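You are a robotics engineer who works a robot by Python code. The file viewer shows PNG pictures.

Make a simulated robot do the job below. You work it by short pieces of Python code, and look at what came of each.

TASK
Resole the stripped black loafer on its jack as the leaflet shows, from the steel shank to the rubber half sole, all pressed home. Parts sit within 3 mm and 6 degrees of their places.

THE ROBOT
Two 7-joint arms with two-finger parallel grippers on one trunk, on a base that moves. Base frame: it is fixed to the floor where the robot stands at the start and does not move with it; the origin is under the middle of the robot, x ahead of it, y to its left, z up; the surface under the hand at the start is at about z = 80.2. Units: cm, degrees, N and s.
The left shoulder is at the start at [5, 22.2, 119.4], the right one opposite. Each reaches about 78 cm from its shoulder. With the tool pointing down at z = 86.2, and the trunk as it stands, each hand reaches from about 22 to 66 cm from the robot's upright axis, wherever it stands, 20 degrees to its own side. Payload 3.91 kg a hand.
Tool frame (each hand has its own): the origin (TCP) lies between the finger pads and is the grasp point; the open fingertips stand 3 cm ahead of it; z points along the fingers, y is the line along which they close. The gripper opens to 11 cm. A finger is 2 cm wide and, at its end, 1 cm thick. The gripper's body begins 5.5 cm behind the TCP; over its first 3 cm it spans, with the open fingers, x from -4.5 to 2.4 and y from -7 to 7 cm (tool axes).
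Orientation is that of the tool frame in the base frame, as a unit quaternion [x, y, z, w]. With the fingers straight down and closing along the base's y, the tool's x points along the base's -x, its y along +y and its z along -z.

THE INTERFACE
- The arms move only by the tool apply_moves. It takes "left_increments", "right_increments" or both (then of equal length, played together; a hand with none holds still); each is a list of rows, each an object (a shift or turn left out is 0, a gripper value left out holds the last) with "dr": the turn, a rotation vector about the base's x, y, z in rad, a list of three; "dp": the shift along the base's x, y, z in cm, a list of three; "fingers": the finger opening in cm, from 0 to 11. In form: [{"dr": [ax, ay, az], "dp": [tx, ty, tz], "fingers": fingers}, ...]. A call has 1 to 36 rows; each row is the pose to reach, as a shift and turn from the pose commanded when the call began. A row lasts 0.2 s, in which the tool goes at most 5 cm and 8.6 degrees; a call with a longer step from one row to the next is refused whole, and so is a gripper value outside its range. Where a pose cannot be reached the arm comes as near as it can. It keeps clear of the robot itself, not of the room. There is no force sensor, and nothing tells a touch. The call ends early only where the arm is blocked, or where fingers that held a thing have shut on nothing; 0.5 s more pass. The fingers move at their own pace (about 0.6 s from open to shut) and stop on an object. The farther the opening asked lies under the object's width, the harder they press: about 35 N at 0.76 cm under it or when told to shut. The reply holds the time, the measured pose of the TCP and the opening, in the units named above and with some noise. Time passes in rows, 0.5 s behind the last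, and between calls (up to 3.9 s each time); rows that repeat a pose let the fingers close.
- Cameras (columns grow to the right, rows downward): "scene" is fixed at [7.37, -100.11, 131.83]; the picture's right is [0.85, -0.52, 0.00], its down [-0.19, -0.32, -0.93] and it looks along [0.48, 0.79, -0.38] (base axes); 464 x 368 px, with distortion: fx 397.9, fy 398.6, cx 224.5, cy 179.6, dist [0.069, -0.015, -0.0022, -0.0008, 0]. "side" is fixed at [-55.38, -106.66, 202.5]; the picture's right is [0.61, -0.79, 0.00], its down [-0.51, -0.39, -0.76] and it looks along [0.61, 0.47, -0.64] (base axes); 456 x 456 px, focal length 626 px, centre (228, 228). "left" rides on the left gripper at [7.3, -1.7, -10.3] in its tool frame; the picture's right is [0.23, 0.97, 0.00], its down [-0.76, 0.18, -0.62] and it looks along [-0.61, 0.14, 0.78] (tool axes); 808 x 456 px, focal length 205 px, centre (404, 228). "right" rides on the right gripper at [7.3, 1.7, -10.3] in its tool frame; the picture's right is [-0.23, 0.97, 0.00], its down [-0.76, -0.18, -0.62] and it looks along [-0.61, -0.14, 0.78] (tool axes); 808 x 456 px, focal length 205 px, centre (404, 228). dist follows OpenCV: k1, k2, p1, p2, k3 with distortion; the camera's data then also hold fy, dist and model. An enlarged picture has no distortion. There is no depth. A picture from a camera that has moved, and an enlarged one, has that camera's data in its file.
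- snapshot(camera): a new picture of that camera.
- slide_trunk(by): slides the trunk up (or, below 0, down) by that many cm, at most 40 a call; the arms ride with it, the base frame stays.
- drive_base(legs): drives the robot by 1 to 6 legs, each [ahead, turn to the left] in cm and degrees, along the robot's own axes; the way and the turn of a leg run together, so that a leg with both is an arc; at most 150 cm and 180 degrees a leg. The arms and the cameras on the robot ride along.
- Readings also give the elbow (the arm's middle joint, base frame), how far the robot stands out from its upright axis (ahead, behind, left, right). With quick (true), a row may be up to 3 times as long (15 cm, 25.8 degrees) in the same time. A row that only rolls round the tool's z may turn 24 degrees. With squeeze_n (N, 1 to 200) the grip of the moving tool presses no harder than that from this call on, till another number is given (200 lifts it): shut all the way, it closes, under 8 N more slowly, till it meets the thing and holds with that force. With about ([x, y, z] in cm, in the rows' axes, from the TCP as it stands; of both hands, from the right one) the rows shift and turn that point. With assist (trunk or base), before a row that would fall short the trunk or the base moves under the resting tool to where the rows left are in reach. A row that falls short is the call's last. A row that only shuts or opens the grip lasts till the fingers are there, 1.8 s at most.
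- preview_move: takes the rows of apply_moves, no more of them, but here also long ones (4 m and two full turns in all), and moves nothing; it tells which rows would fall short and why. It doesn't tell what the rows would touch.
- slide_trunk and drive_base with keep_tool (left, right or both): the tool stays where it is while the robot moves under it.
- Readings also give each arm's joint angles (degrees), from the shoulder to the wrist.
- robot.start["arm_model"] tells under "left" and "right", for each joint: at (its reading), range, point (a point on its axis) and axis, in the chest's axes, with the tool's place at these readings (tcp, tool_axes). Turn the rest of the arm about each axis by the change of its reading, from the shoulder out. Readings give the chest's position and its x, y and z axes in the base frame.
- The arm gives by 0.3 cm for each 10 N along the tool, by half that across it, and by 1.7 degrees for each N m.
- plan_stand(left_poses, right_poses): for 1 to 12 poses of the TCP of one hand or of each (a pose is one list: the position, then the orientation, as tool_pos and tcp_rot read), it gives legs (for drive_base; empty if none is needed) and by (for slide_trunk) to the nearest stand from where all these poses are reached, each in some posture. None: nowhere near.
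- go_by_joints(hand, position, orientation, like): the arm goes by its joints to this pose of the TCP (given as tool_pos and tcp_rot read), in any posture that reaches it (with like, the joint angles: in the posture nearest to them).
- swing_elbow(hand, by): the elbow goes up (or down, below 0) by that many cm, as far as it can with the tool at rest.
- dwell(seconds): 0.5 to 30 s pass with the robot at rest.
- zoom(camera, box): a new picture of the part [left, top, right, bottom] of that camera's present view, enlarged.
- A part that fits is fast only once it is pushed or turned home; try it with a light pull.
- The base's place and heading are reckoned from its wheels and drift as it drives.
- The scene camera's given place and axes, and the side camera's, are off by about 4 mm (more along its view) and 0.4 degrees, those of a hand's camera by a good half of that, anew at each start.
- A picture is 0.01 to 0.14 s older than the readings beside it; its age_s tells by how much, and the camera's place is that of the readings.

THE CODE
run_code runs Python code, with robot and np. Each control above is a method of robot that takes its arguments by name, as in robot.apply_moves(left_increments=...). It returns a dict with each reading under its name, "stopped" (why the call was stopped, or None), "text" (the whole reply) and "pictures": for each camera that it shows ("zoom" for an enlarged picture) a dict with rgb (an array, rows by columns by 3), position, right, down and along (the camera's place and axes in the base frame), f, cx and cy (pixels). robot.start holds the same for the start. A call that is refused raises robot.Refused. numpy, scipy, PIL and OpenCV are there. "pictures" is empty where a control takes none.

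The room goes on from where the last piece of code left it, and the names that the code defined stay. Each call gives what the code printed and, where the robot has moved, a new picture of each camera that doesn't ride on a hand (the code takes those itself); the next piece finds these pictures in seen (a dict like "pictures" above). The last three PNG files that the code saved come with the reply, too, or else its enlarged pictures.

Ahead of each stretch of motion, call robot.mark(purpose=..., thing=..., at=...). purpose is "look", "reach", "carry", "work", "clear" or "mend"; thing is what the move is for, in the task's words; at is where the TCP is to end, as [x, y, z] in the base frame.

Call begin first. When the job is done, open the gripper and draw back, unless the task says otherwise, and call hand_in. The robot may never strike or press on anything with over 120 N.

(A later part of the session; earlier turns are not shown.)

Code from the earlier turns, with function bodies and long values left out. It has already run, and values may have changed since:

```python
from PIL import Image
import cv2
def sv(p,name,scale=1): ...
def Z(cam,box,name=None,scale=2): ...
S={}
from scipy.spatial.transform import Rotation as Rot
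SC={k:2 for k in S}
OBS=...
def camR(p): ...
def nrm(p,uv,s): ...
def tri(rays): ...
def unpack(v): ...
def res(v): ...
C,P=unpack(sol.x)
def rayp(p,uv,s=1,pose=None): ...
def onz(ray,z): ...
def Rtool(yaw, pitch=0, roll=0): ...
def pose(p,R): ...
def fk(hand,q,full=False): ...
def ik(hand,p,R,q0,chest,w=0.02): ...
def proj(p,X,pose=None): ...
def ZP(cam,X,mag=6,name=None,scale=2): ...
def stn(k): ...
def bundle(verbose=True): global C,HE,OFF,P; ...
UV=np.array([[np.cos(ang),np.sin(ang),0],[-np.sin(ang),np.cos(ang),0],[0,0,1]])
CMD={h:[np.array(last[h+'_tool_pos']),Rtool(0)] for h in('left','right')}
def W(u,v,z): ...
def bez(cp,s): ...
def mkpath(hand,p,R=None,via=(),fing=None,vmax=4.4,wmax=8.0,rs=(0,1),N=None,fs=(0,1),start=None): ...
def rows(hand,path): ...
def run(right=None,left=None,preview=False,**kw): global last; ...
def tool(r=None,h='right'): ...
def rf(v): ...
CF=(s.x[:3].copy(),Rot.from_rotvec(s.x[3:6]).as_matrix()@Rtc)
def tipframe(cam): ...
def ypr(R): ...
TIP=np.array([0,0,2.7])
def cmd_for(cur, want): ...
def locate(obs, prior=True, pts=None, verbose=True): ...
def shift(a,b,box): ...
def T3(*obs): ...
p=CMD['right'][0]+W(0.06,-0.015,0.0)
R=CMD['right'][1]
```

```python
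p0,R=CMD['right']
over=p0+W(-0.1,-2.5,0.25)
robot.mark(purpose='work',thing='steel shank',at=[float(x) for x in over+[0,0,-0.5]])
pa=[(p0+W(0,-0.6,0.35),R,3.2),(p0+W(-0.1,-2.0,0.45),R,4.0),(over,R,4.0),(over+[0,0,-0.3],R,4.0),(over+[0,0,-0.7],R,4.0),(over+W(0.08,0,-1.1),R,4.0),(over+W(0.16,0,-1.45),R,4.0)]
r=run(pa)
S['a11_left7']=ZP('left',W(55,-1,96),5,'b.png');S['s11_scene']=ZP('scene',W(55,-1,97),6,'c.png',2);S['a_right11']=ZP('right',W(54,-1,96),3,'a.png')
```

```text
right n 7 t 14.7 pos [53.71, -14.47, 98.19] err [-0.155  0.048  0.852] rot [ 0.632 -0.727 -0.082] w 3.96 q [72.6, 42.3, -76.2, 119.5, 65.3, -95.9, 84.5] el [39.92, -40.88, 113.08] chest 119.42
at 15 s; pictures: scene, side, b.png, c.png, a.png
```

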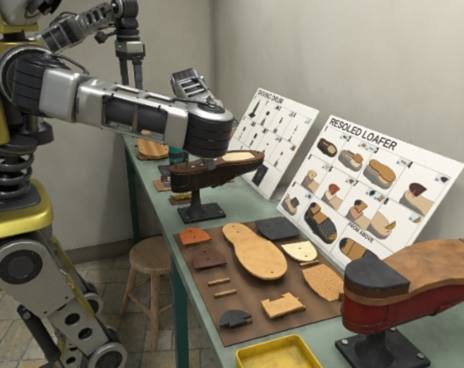

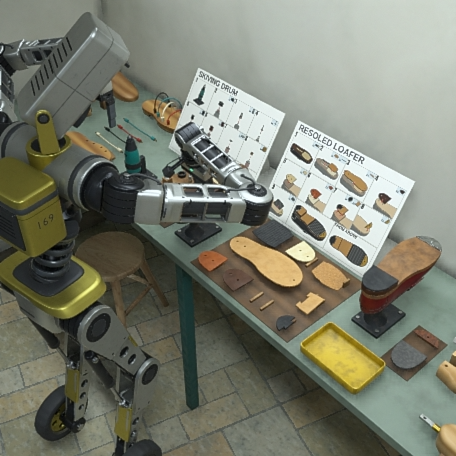

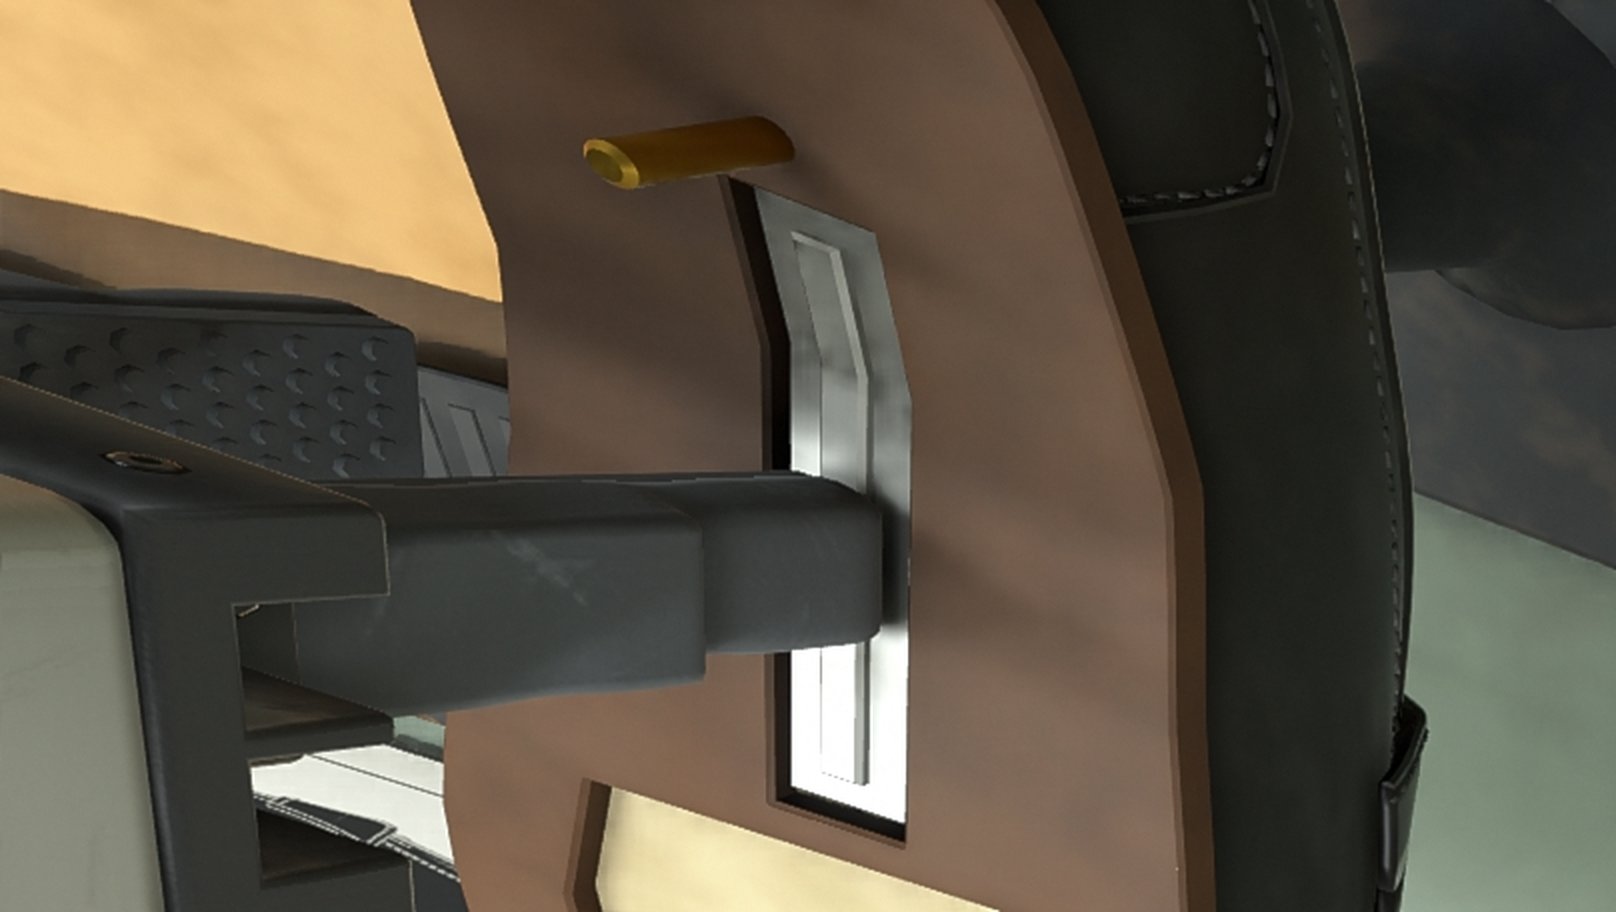

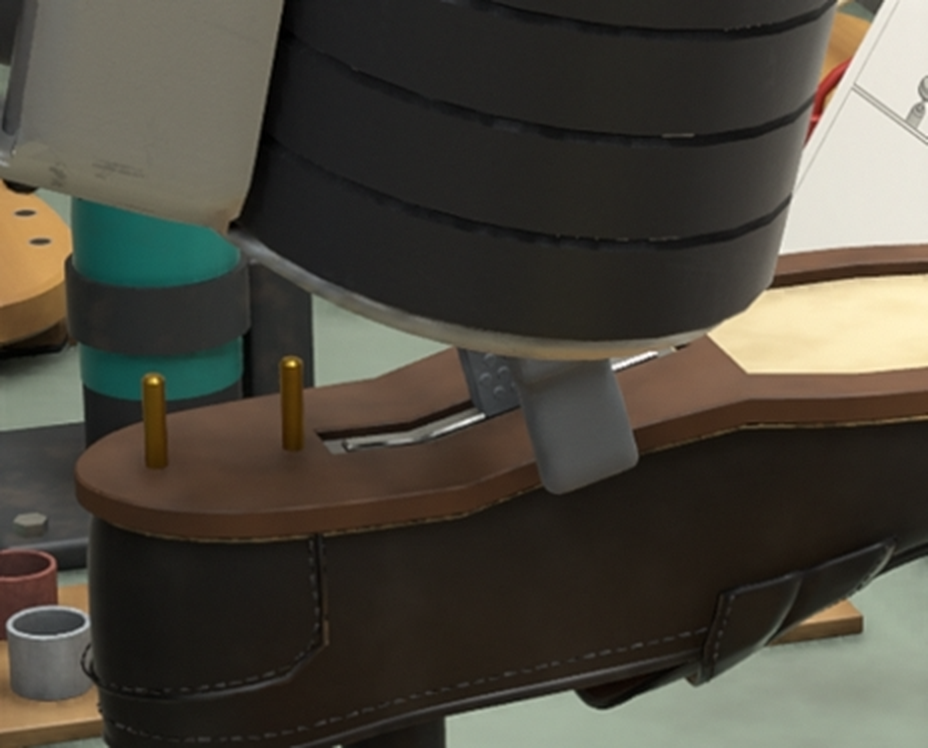

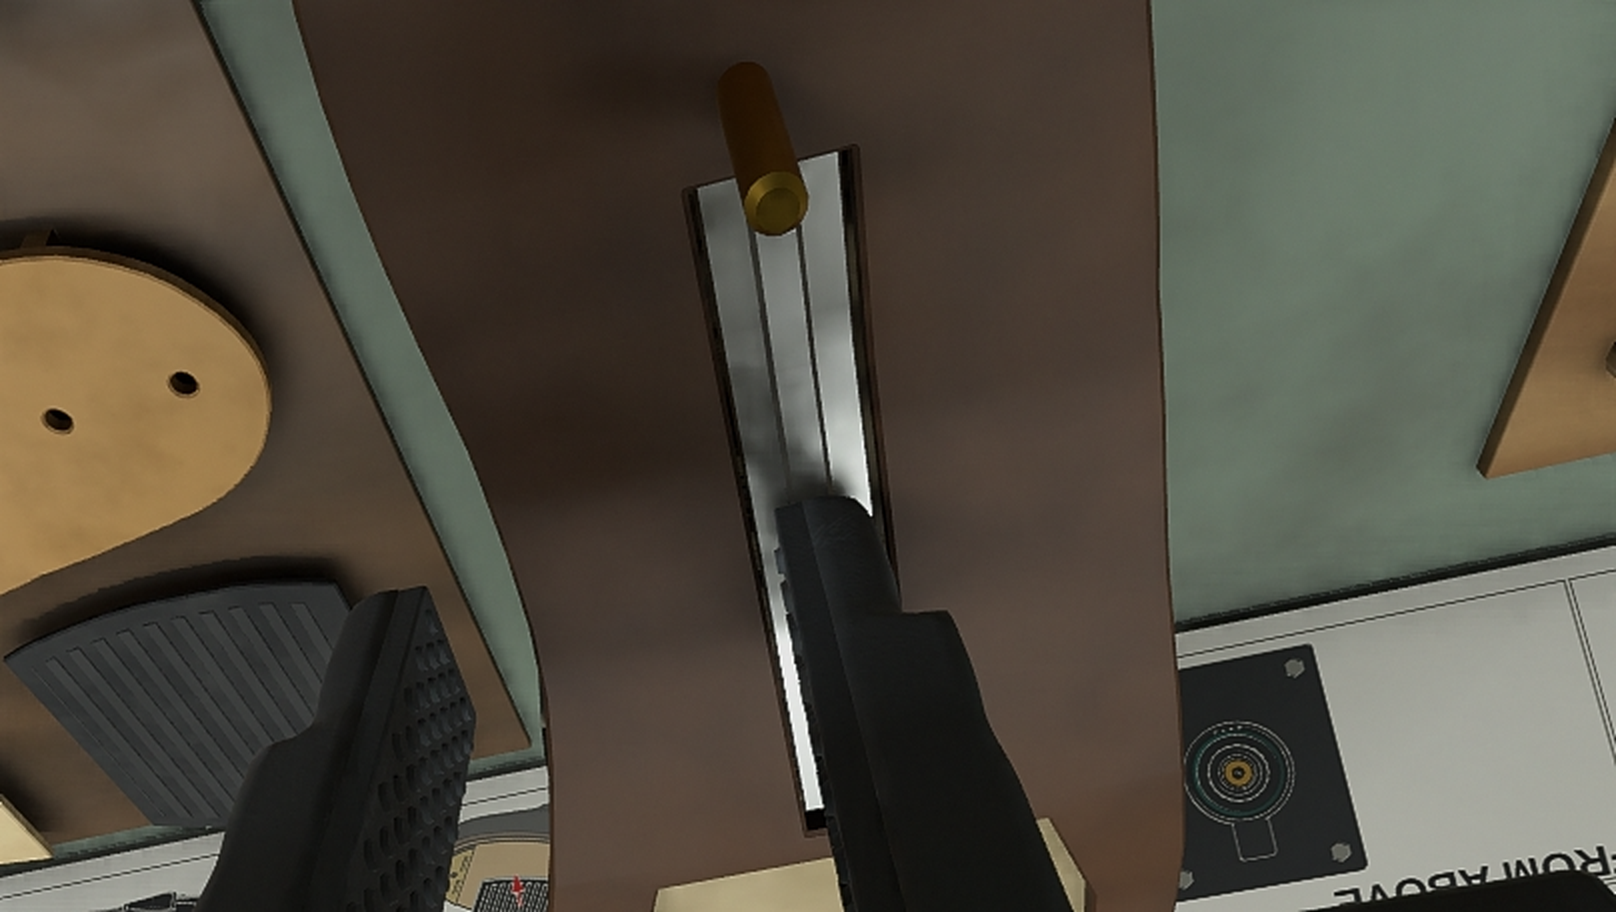

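```python
def onv(ray,v):
    o,d=UV@ray[0],UV@ray[1]; return o+d*(v-o[1])/d[1]
print('floor corner',onv(rayp(S['a_left7'],(868,706),2,C['left7']),-1.68),'rim',onv(rayp(S['a_left7'],(845,714),2,C['left7']),-1.76))
print('shank corner now',onv(rayp(S['a10_left7'],(806,785),2,C['left7']),-1.61))
print('cork floor',onv(rayp(S['c_left7'],(740,625),2,C['left7']),-3.59),'rim',onv(rayp(S['c_left7'],(722,637),2,C['left7']),-3.67))
def ortho(k,org,ex,ey,rx,ry,res=0.02,cam=None,grid=True):
    # org, ex, ey in bench axes; picture right = ex, picture up = ey
    xs=np.arange(rx[0],rx[1],res)+res/2; ys=np.arange(ry[1],ry[0],-res)-res/2
    X=np.array(org,float)+xs[None,:,None]*np.array(ex,float)+ys[:,None,None]*np.array(ey,float)
    uv=proj(S[k],X.reshape(-1,3)@UV,cam or C[stn(k)]).reshape(len(ys),len(xs),2).astype(np.float32)-.5
    im=cv2.remap(S[k]['rgb'],uv[...,0],uv[...,1],cv2.INTER_CUBIC)
    if grid:
        for a in range(int(np.ceil(rx[0])),int(rx[1])+1):
            for b in range(int(np.ceil(ry[0])),int(ry[1])+1):
                cv2.circle(im,(int(round((a-rx[0])/res)),int(round((ry[1]-b)/res))),3 if (a==0 and b==0) else 1,(0,255,255),-1)
    return im
def B(n): return UV@P[n]
cw=(B('ck_wn')+B('ck_wf'))/2; cn=(B('ck_nn')+B('ck_nf'))/2
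ex=cn-cw; print(np.linalg.norm(ex)); ex/=np.linalg.norm(ex); ey=(B('ck_wf')-B('ck_wn'))+(B('ck_nf')-B('ck_nn')); ey/=np.linalg.norm(ey); ez=np.cross(ex,ey); ez/=np.linalg.norm(ez); ex=np.cross(ey,ez)
print(cw,ex,ey,ez)
rw=(B('cr_bl')+B('cr_br'))/2; print(rw)
ims=[ortho('c_right2',cw,ex,ey,(-2,12),(-5,5)),ortho('b_left2',rw,[1,0,0],[0,1,0],(-2,12),(-5,5)),ortho('ck_side',cw,ex,ey,(-2,12),(-5,5)),ortho('c_left7',rw,[1,0,0],[0,1,0],(-2,12),(-5,5))]
Image.fromarray(np.vstack([np.hstack(ims[:2]),np.hstack(ims[2:])])).save('a.png')
```

```text
floor corner [59.788 -1.68  96.327] rim [59.829 -1.76  96.671]
shank corner now [59.612 -1.61  96.448]
cork floor [69.522 -3.59  96.386] rim [69.636 -3.67  96.715]
8.933055906397884
[ 68.666 -36.147  82.517] [ 0.086 -0.983 -0.165] [0.996 0.082 0.03 ] [-0.015 -0.167  0.986]
[60.422 -1.171 96.707]
at 15 s; pictures: a.png
```

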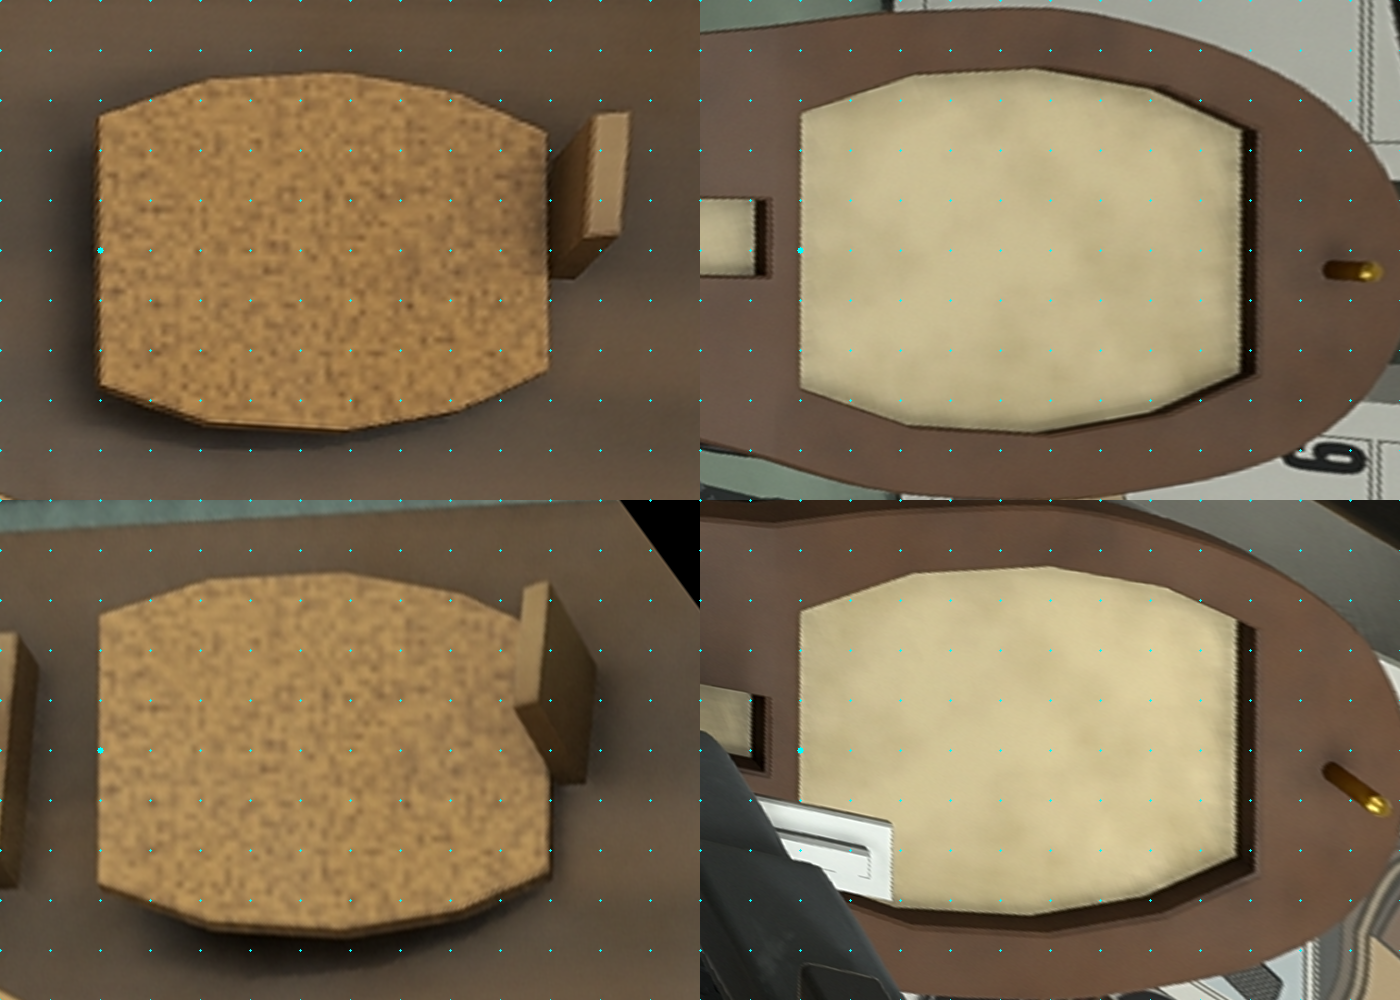

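```python
def Rfrom(ex,ey):
    ex=np.array(ex,float);ey=np.array(ey,float);ez=np.cross(ex,ey)
    return Rot.from_matrix(UV.T@np.array([-ex,ey,-ez]).T)
ck=dict(o=cw.copy(),ex=ex.copy(),ey=ey.copy(),ez=ez.copy())
Rg=Rfrom(ex,ey); gt=UV.T@(cw+4.6*ex-0.2*ez); g=gt-Rg.apply(TIP); print(ypr(Rg),g)
p0,R=CMD['right']
run([(p0+W(0.08,0,-0.4),R,None)])
hov=g-Rg.apply([0,0,2.5])
p0,R=CMD['right']
up=(p0+W(-0.3,0,2.6),R)
pa=[(up[0],R,None)]+mkpath('right',hov,Rg,via=[up[0]+[0,-1,5],hov+[-1,8,17],hov+[0,-1,8]],fing=8.6,rs=(.08,.9),fs=(.2,.7),start=up)
robot.mark(purpose='reach',thing='cork filler',at=[float(x) for x in g])
r=run(pa)
S['a_right12']=ZP('right',gt,1.6,'a.png');S['s12_side']=ZP('side',gt,6,'b.png',2);S['s12_scene']=ZP('scene',gt,6,'c.png',2)
```

```text
[-96.39   -9.484   1.715] [ 59.541 -53.916  84.224]
right n 1 t 15.2 pos [53.71, -14.48, 98.16] err [-0.233  0.054  1.222] rot [ 1.037 -1.109  0.091] w 3.95 q [72.4, 42.5, -76.0, 119.5, 65.1, -95.4, 84.2] el [39.8, -40.97, 112.94] chest 119.56
right n 16 t 18.7 pos [59.3, -54.13, 86.99] err [-0.121  0.187  0.301] rot [-0.019  0.233 -0.287] w 8.64 q [60.1, 59.4, -65.6, 44.8, 90.5, -78.6, 77.8] el [32.34, -46.97, 111.88] chest 119.47
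at 19 s; pictures: scene, side, a.png, b.png, c.png
```

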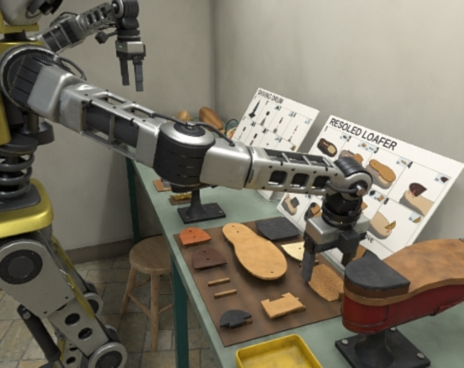

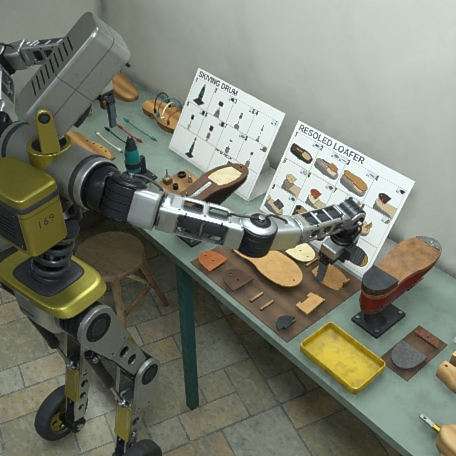

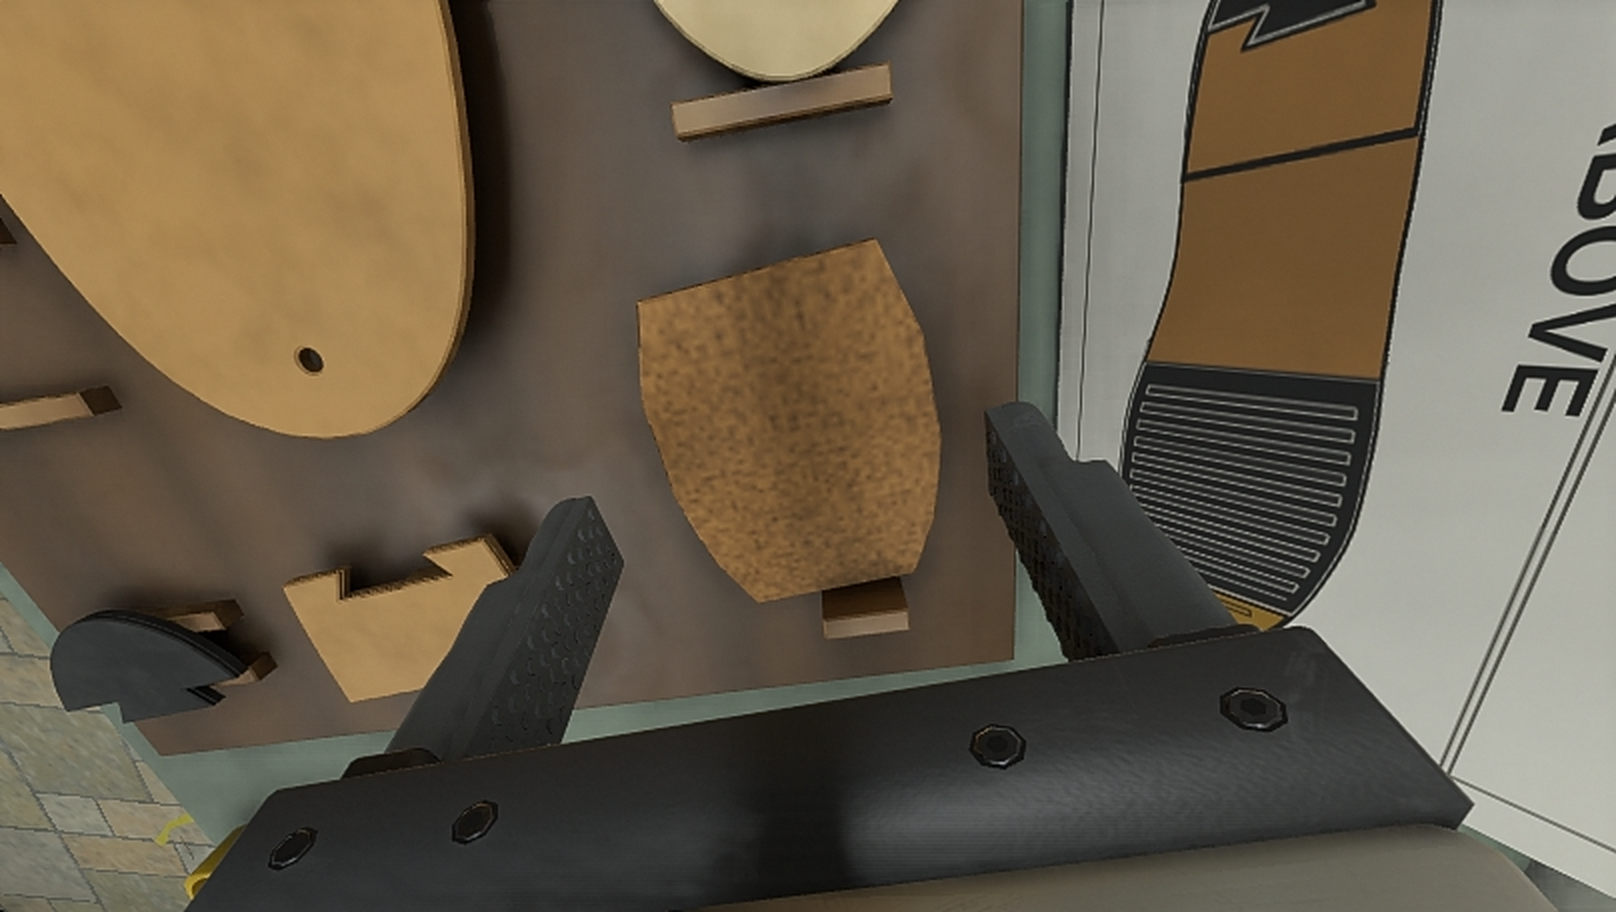

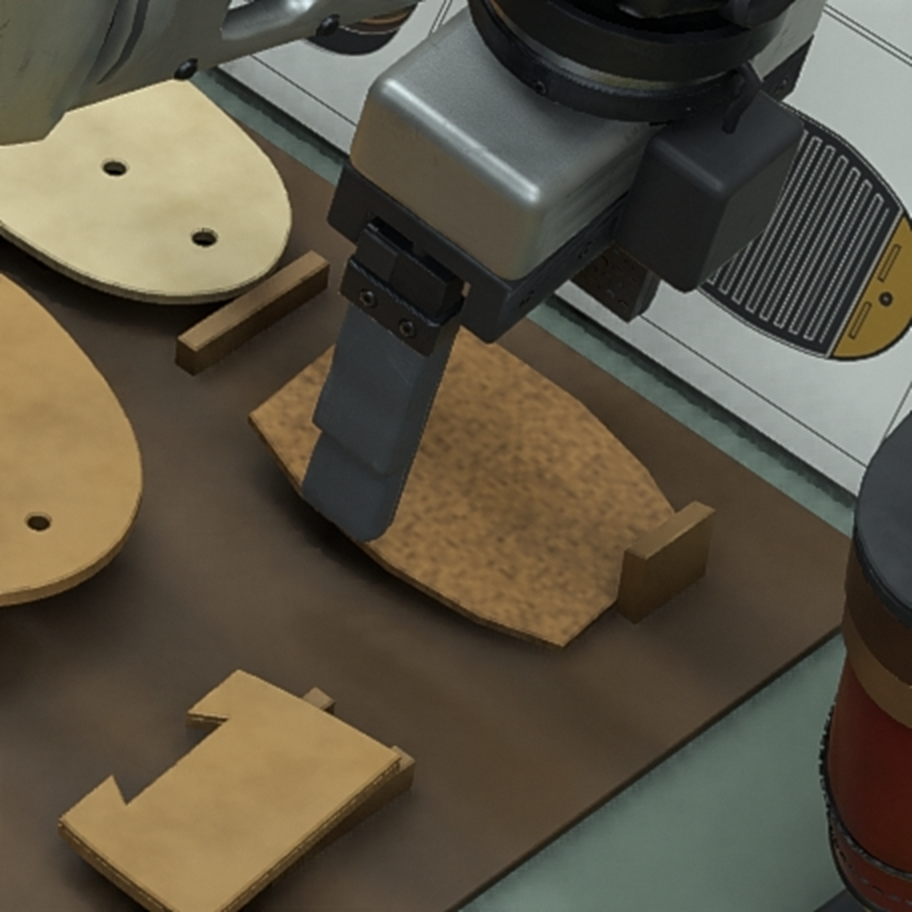

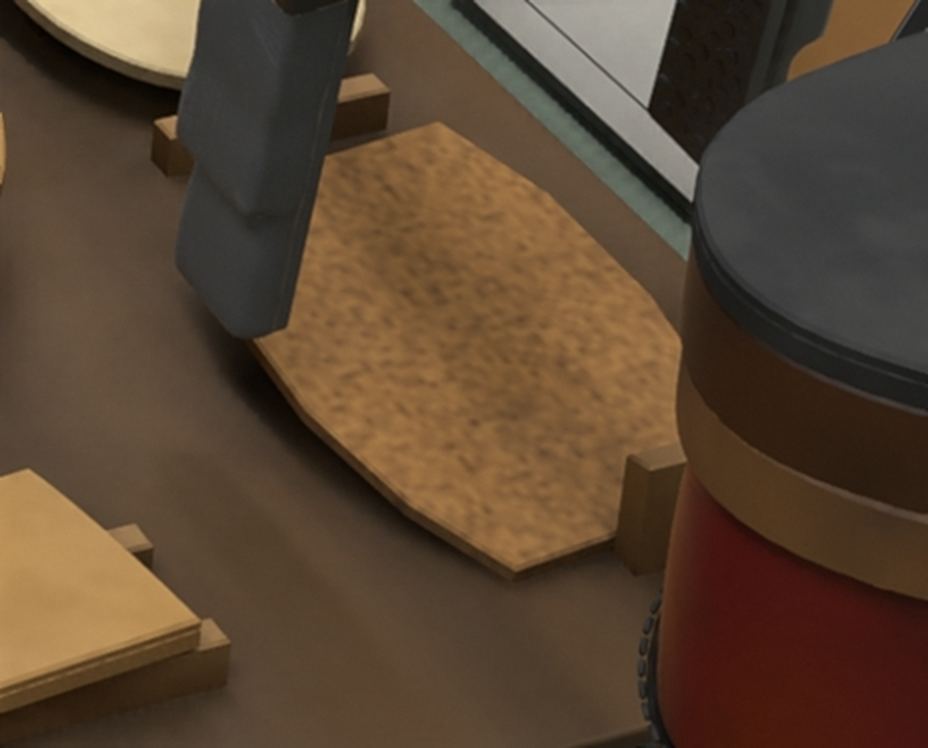

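```python
S['b_right12']=ZP('right',gt+W(0,.5,0),3.4,'a.png'); print(S['b_right12']['position'],S['a_right12']['position'])
S['s12b_scene']=ZP('scene',W(55,-1,97),6,'c.png',2)
```

```text
[ 61.35 -48.55  98.52] [ 61.35 -48.55  98.52]
at 19 s; pictures: a.png, c.png
```

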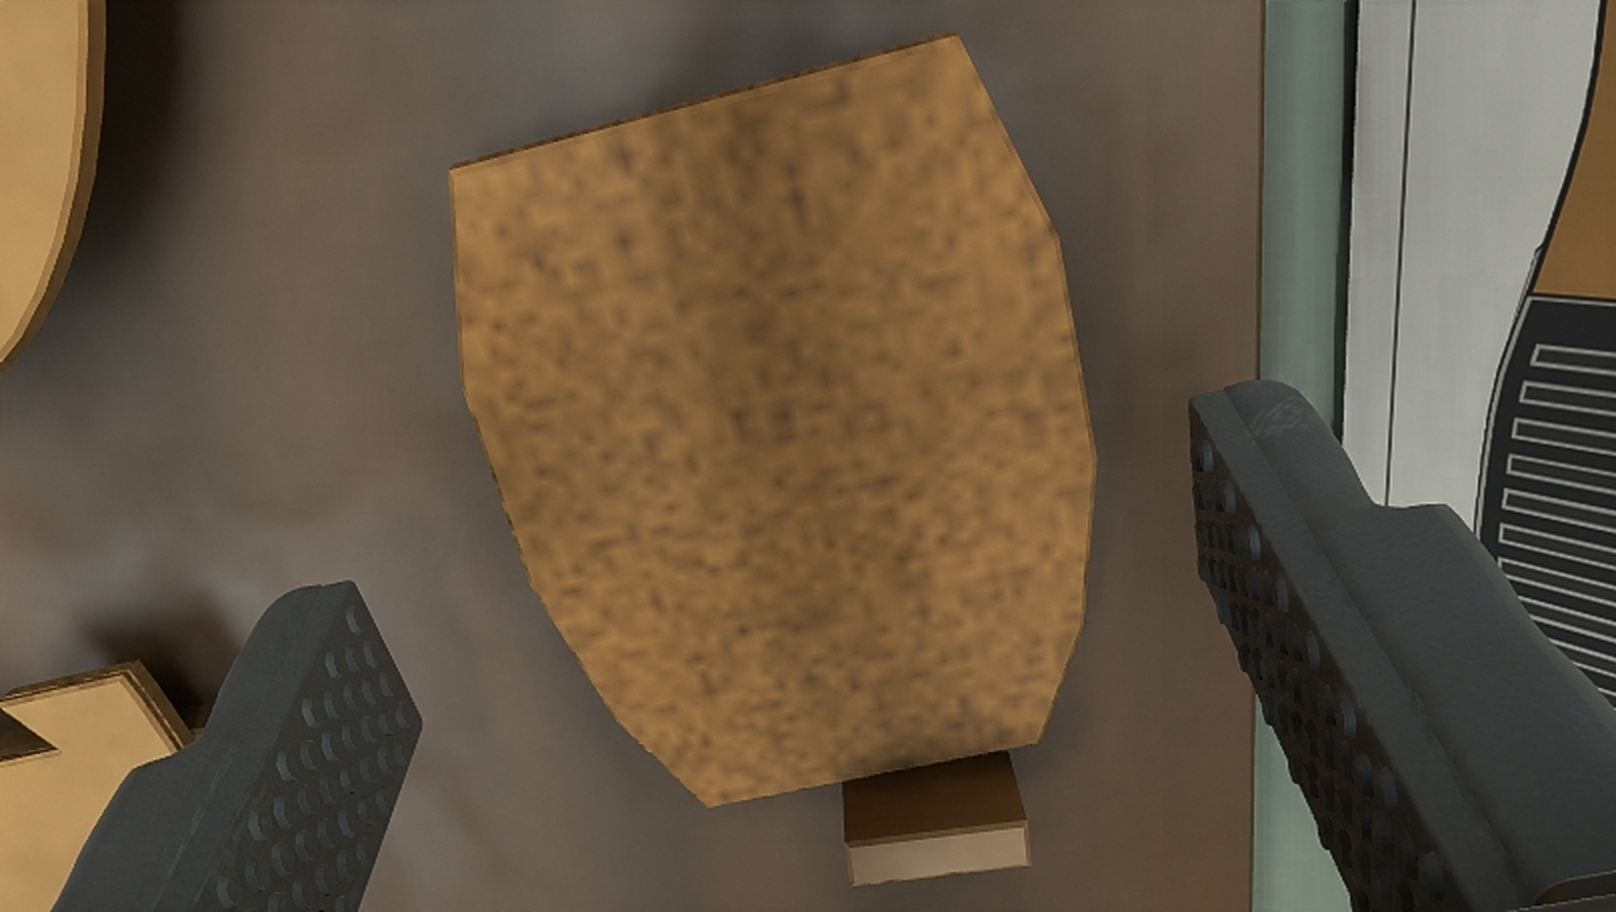

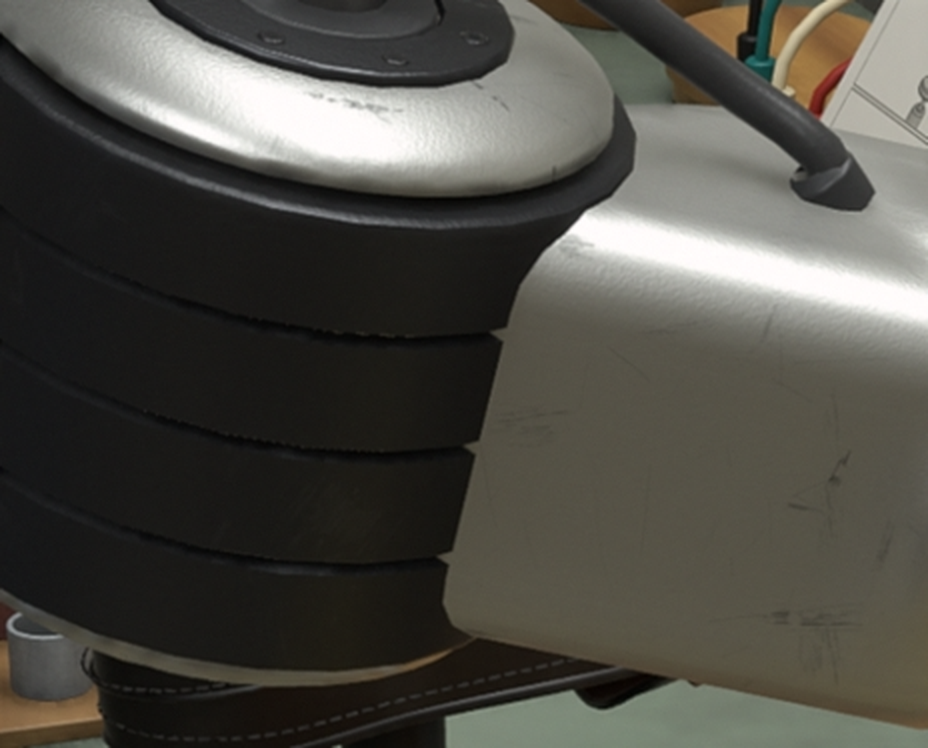

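```python
for k in S: SC.setdefault(k,2)
OBS.update({'a_right12':dict(os_h3=(309,361),mat_fr=(1014,659),mat_nr=(160,755),lt_bn=(353,702),lt_kn=(284,588),rt_n=(67,712),rt_no=(124,722)),
'b_right12':dict(ck_wn=(450,171),ck_wf=(959,37),ck_nn=(709,807),ck_nf=(1040,743))})
bundle()
def frame4(wn,wf,nn,nf):
    o=(wn+wf)/2; ex=(nn+nf)/2-o; ey=(wf-wn)+(nf-nn); ey/=np.linalg.norm(ey); ez=np.cross(ex,ey); ez/=np.linalg.norm(ez); return o,np.cross(ey,ez),ey,ez
cw,ex,ey,ez=frame4(*[B(n) for n in('ck_wn','ck_wf','ck_nn','ck_nf')]); M=np.array([ex,ey,ez]); print(M)
CK={n:M@(B(n)-cw) for n in('ck_wn','ck_wf','ck_nn','ck_nf')}; print(CK)
tp,tR=tipframe(C['right12']); print(M@(UV@tp-cw),ypr(tR),ypr(Rfrom(ex,ey)),B('mat_fr'),B('ck_nn'))
def intip(k,uv,z=0):
    return onz(rayp(S[k],uv,SC.get(k,2),CF),z)
print(intip('b_right12',(353,579)),intip('b_right12',(424,723)),intip('b_right12',(1188,399)))
# cork thickness from the scene camera
a=rayp(S['ck_scene'],(637,709),2,C['scene']); print(M@(UV@tri([a,(P['ck_nn'],UV.T@ez)])-cw))
```

```text
rms 0.7015206273691279 HE [[ 0.104 -0.134 -0.068]
 [ 0.149 -0.032  0.186]] [[ 0.241  0.113  0.147]
 [-0.076 -0.019  0.119]] off [-0.126 -0.012] -0.08102023927393472
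scene [-0.482 -0.423  0.085] [-0.304 -0.024  0.082]
side [-0.056 -0.039  0.438] [0.224 0.042 0.017]
right [-0.051  0.087 -0.162] [ 0.076 -0.135 -0.222]
left [-0.306  0.029 -0.02 ] [ 0.118  0.29  -0.138]
right2 [ 0.121  0.136 -0.213] [ 0.04  -0.124 -0.089]
left2 [-0.195  0.118 -0.105] [ 0.203  0.305 -0.073]
right3 [-0.115  0.127 -0.169] [ 0.087 -0.013 -0.115]
right7 [ 0.221  0.064 -0.093] [ 0.074 -0.06  -0.1  ]
left7 [-0.165  0.036  0.013] [ 0.092  0.282 -0.012]
right12 [ 0.122 -0.093 -0.184] [-0.073 -0.013 -0.098]
out m2_left ck_nn [-0.098 -1.373]
out lo_left p2b [ 1.361 -0.192]
out heel_scene tp_n [ 0.97  -1.414]
out hs_scene hs_lf [-1.664  1.001]
out c_right2 hs_lf [-0.12   1.386]
[[ 0.087 -0.983 -0.165]
 [ 0.996  0.083  0.028]
 [-0.013 -0.167  0.986]]
{'ck_wn': array([-0.01 , -2.697,  0.008]), 'ck_wf': array([ 0.01 ,  2.697, -0.008]), 'ck_nn': array([ 8.949, -2.382, -0.008]), 'ck_nf': array([8.929, 2.385, 0.008])}
[ 4.097 -0.19   2.477] [-96.643  -9.36    1.542] [-96.363  -9.484   1.607] [ 74.875 -48.699  80.583] [ 67.06  -45.162  80.959]
[ 0.974 -4.392  0.   ] [-0.97  -4.392  0.   ] [0.962 4.393 0.   ]
[ 8.953 -2.378 -0.264]
at 19 s; pictures: none, as the robot has not moved
```

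```python
BIAS=W(-0.05,0.12,-0.02); RB=Rot.from_euler('z',-0.25,degrees=True)
def cmd_abs(tip,R):
    Rc=RB.inv()*R
    return np.array(tip)-BIAS-Rc.apply(TIP),Rc
def bias_now(tp,tR):
    p,R=CMD['right']; print('bias',UV@(tp-p-R.apply(TIP)),UV@np.degrees((tR*R.inv()).as_rotvec()))
def soft(pa,start=None):
    # ease the last step
    a=pa[-2] if len(pa)>1 else (CMD['right'][0],CMD['right'][1],None); b=pa[-1]
    m=(a[0]+.8*(b[0]-a[0]),Rot.from_rotvec(.8*(b[1]*a[1].inv()).as_rotvec())*a[1],b[2])
    return pa[:-1]+[m,b]
bias_now(tp,tR)
gt=UV.T@(cw+4.75*ex-0.16*ez); Rg=Rfrom(ex,ey)
p,R=cmd_abs(gt,Rg)
r=run(soft(mkpath('right',p,R,N=3,fing=7.9)))
S['a_right13']=ZP('right',gt+W(-1,.5,0),2.4,'a.png');S['s13_side']=ZP('side',gt,6,'b.png',2);S['s13_scene']=ZP('scene',gt,6,'c.png',2)
```

```text
bias [-0.237  0.424  0.242] [-0.138  0.16  -0.225]
right n 4 t 19.8 pos [59.55, -54.03, 84.33] err [0.006 0.191 0.081] rot [-0.04   0.122 -0.497] w 8.06 q [58.2, 55.9, -65.2, 39.0, 90.6, -76.2, 74.6] el [33.07, -45.74, 110.33] chest 119.47
at 20 s; pictures: scene, side, a.png, b.png, c.png
```

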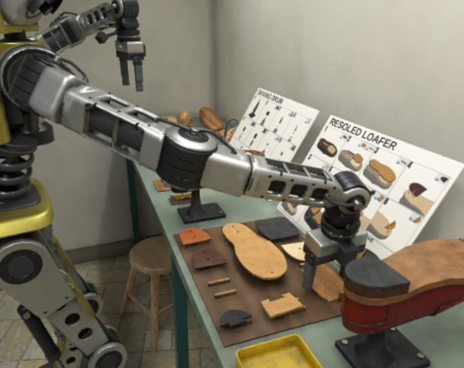

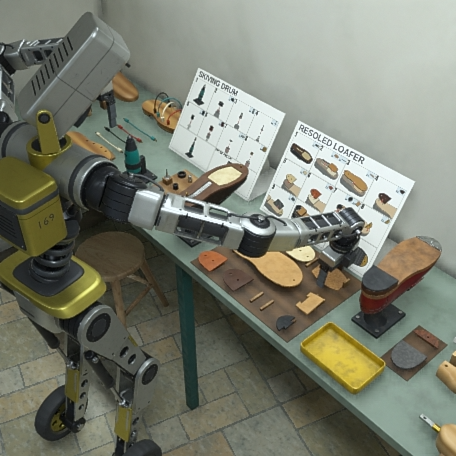

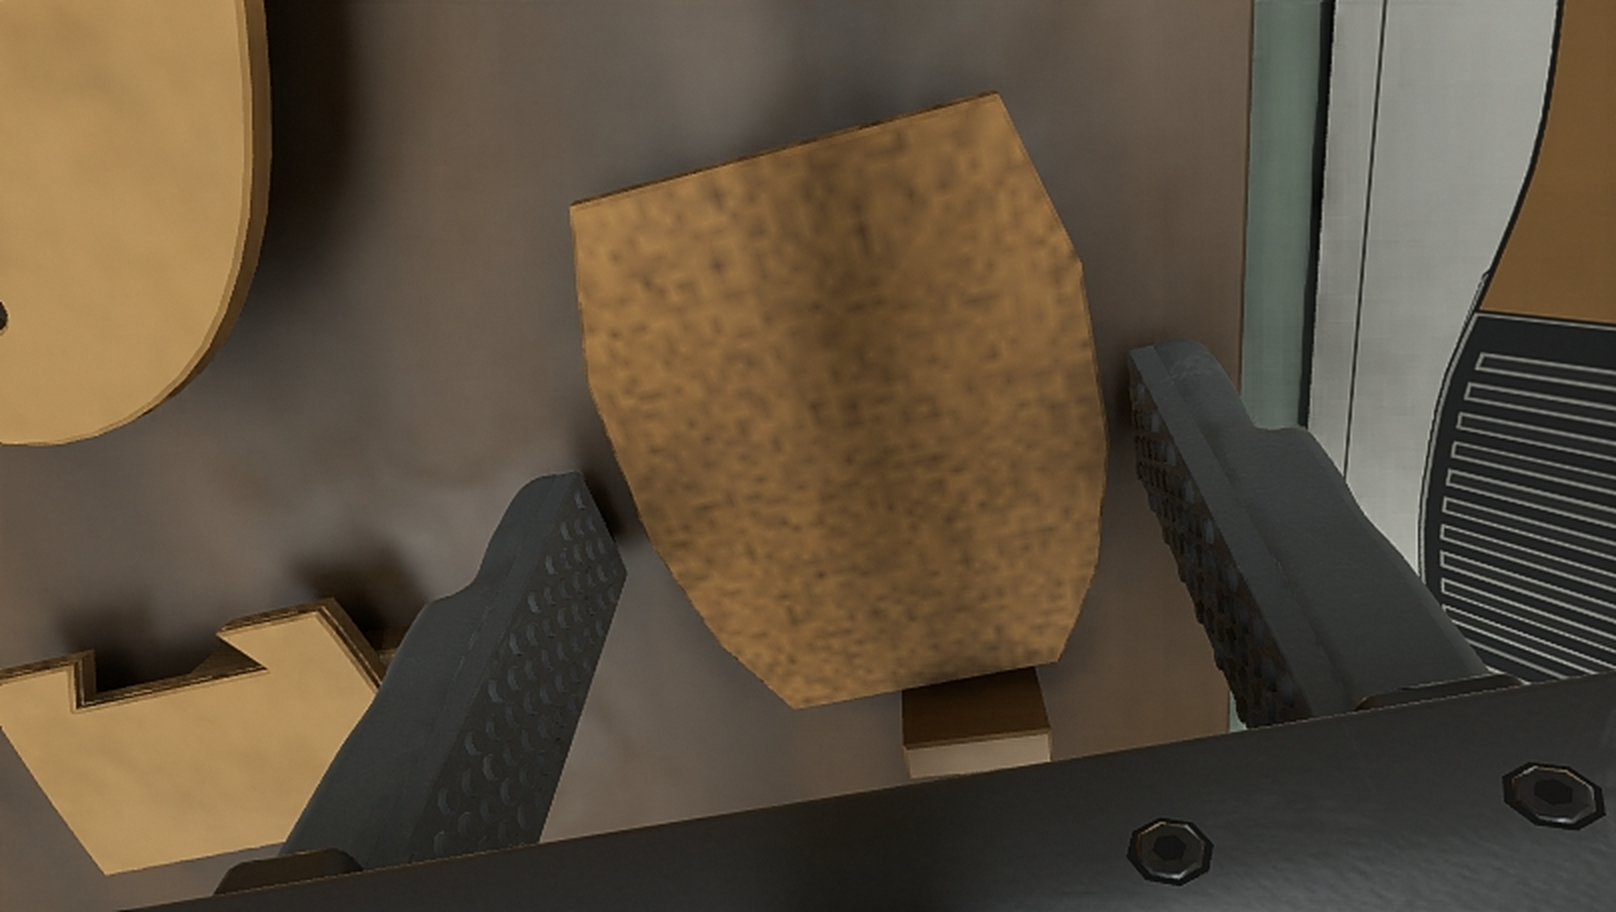

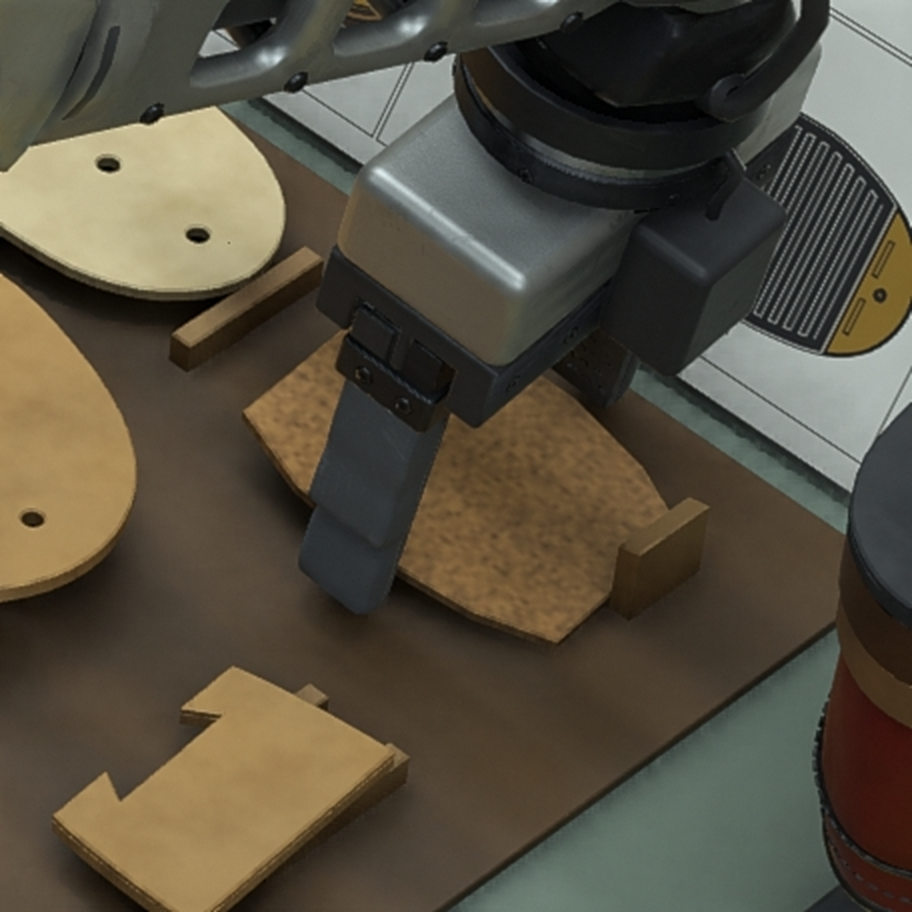

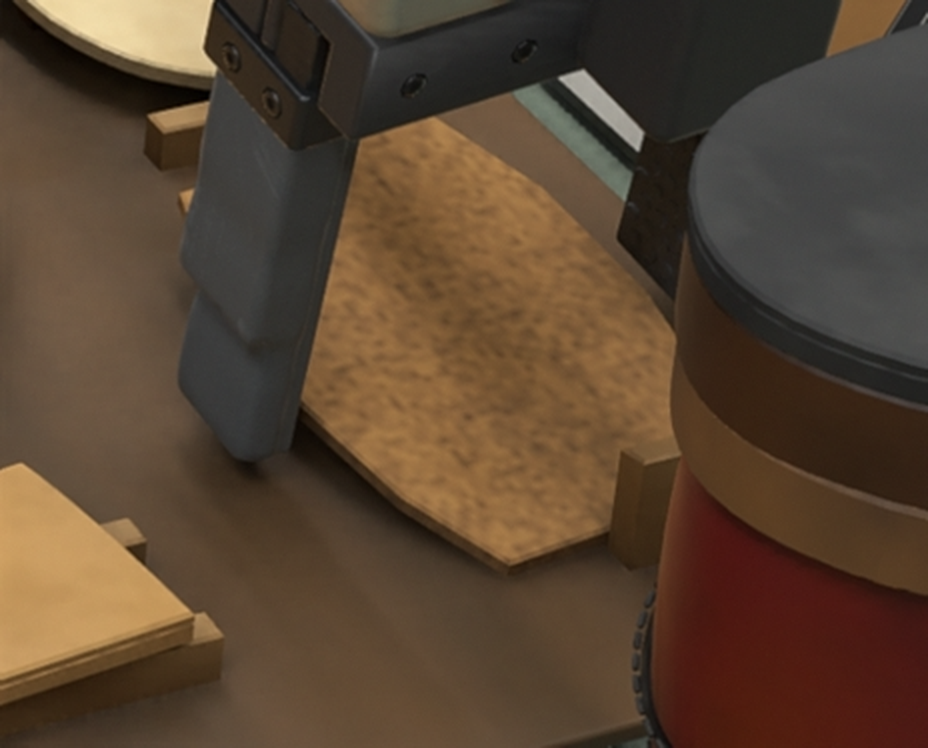

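```python
C['right13']=locate({'a_right13':dict(ck_wn=(570,208),ck_wf=(999,95),ck_nn=(796,709),ck_nf=(1058,662),lt_bn=(106,875),lt_ni=(79,708),lt_fi=(268,667))})
tp,tR=tipframe(C['right13']); print(M@(UV@tp-cw),ypr(tR),ypr(Rg)); bias_now(tp,tR)
```

```text
loc d [0.012 0.048 0.069] [0.092 0.051 0.029] res {'ck_wn': 1.6, 'ck_wf': 1.1, 'ck_nn': 1.3, 'ck_nf': 1.5, 'lt_bn': 3.3, 'lt_ni': 2.3, 'lt_fi': 2.9}
[ 4.558 -0.127 -0.141] [-96.567  -9.514   1.385] [-96.363  -9.484   1.607]
bias [-0.194  0.295  0.027] [ 0.011  0.22  -0.417]
at 20 s; pictures: none, as the robot has not moved
```

```python
p=CMD['right'][0]+UV.T@(0.11*ey-0.03*ez+0.1*ex);R=CMD['right'][1]
r=run([(p,R,None),(p,R,0.0)],squeeze_n=10)
S['a_right14']=ZP('right',gt+W(-1,.5,0),2.4,'a.png');S['s14_scene']=ZP('scene',gt,6,'c.png',2)
```

```text
right n 2 t 20.8 pos [59.47, -54.14, 84.3] err [-0.173  0.187  0.095] rot [-0.055 -0.066 -0.187] w 7.12 q [58.4, 55.5, -65.2, 38.2, 90.5, -76.3, 73.9] el [33.35, -45.8, 110.77] chest 119.47
at 21 s; pictures: scene, side, a.png, c.png
```

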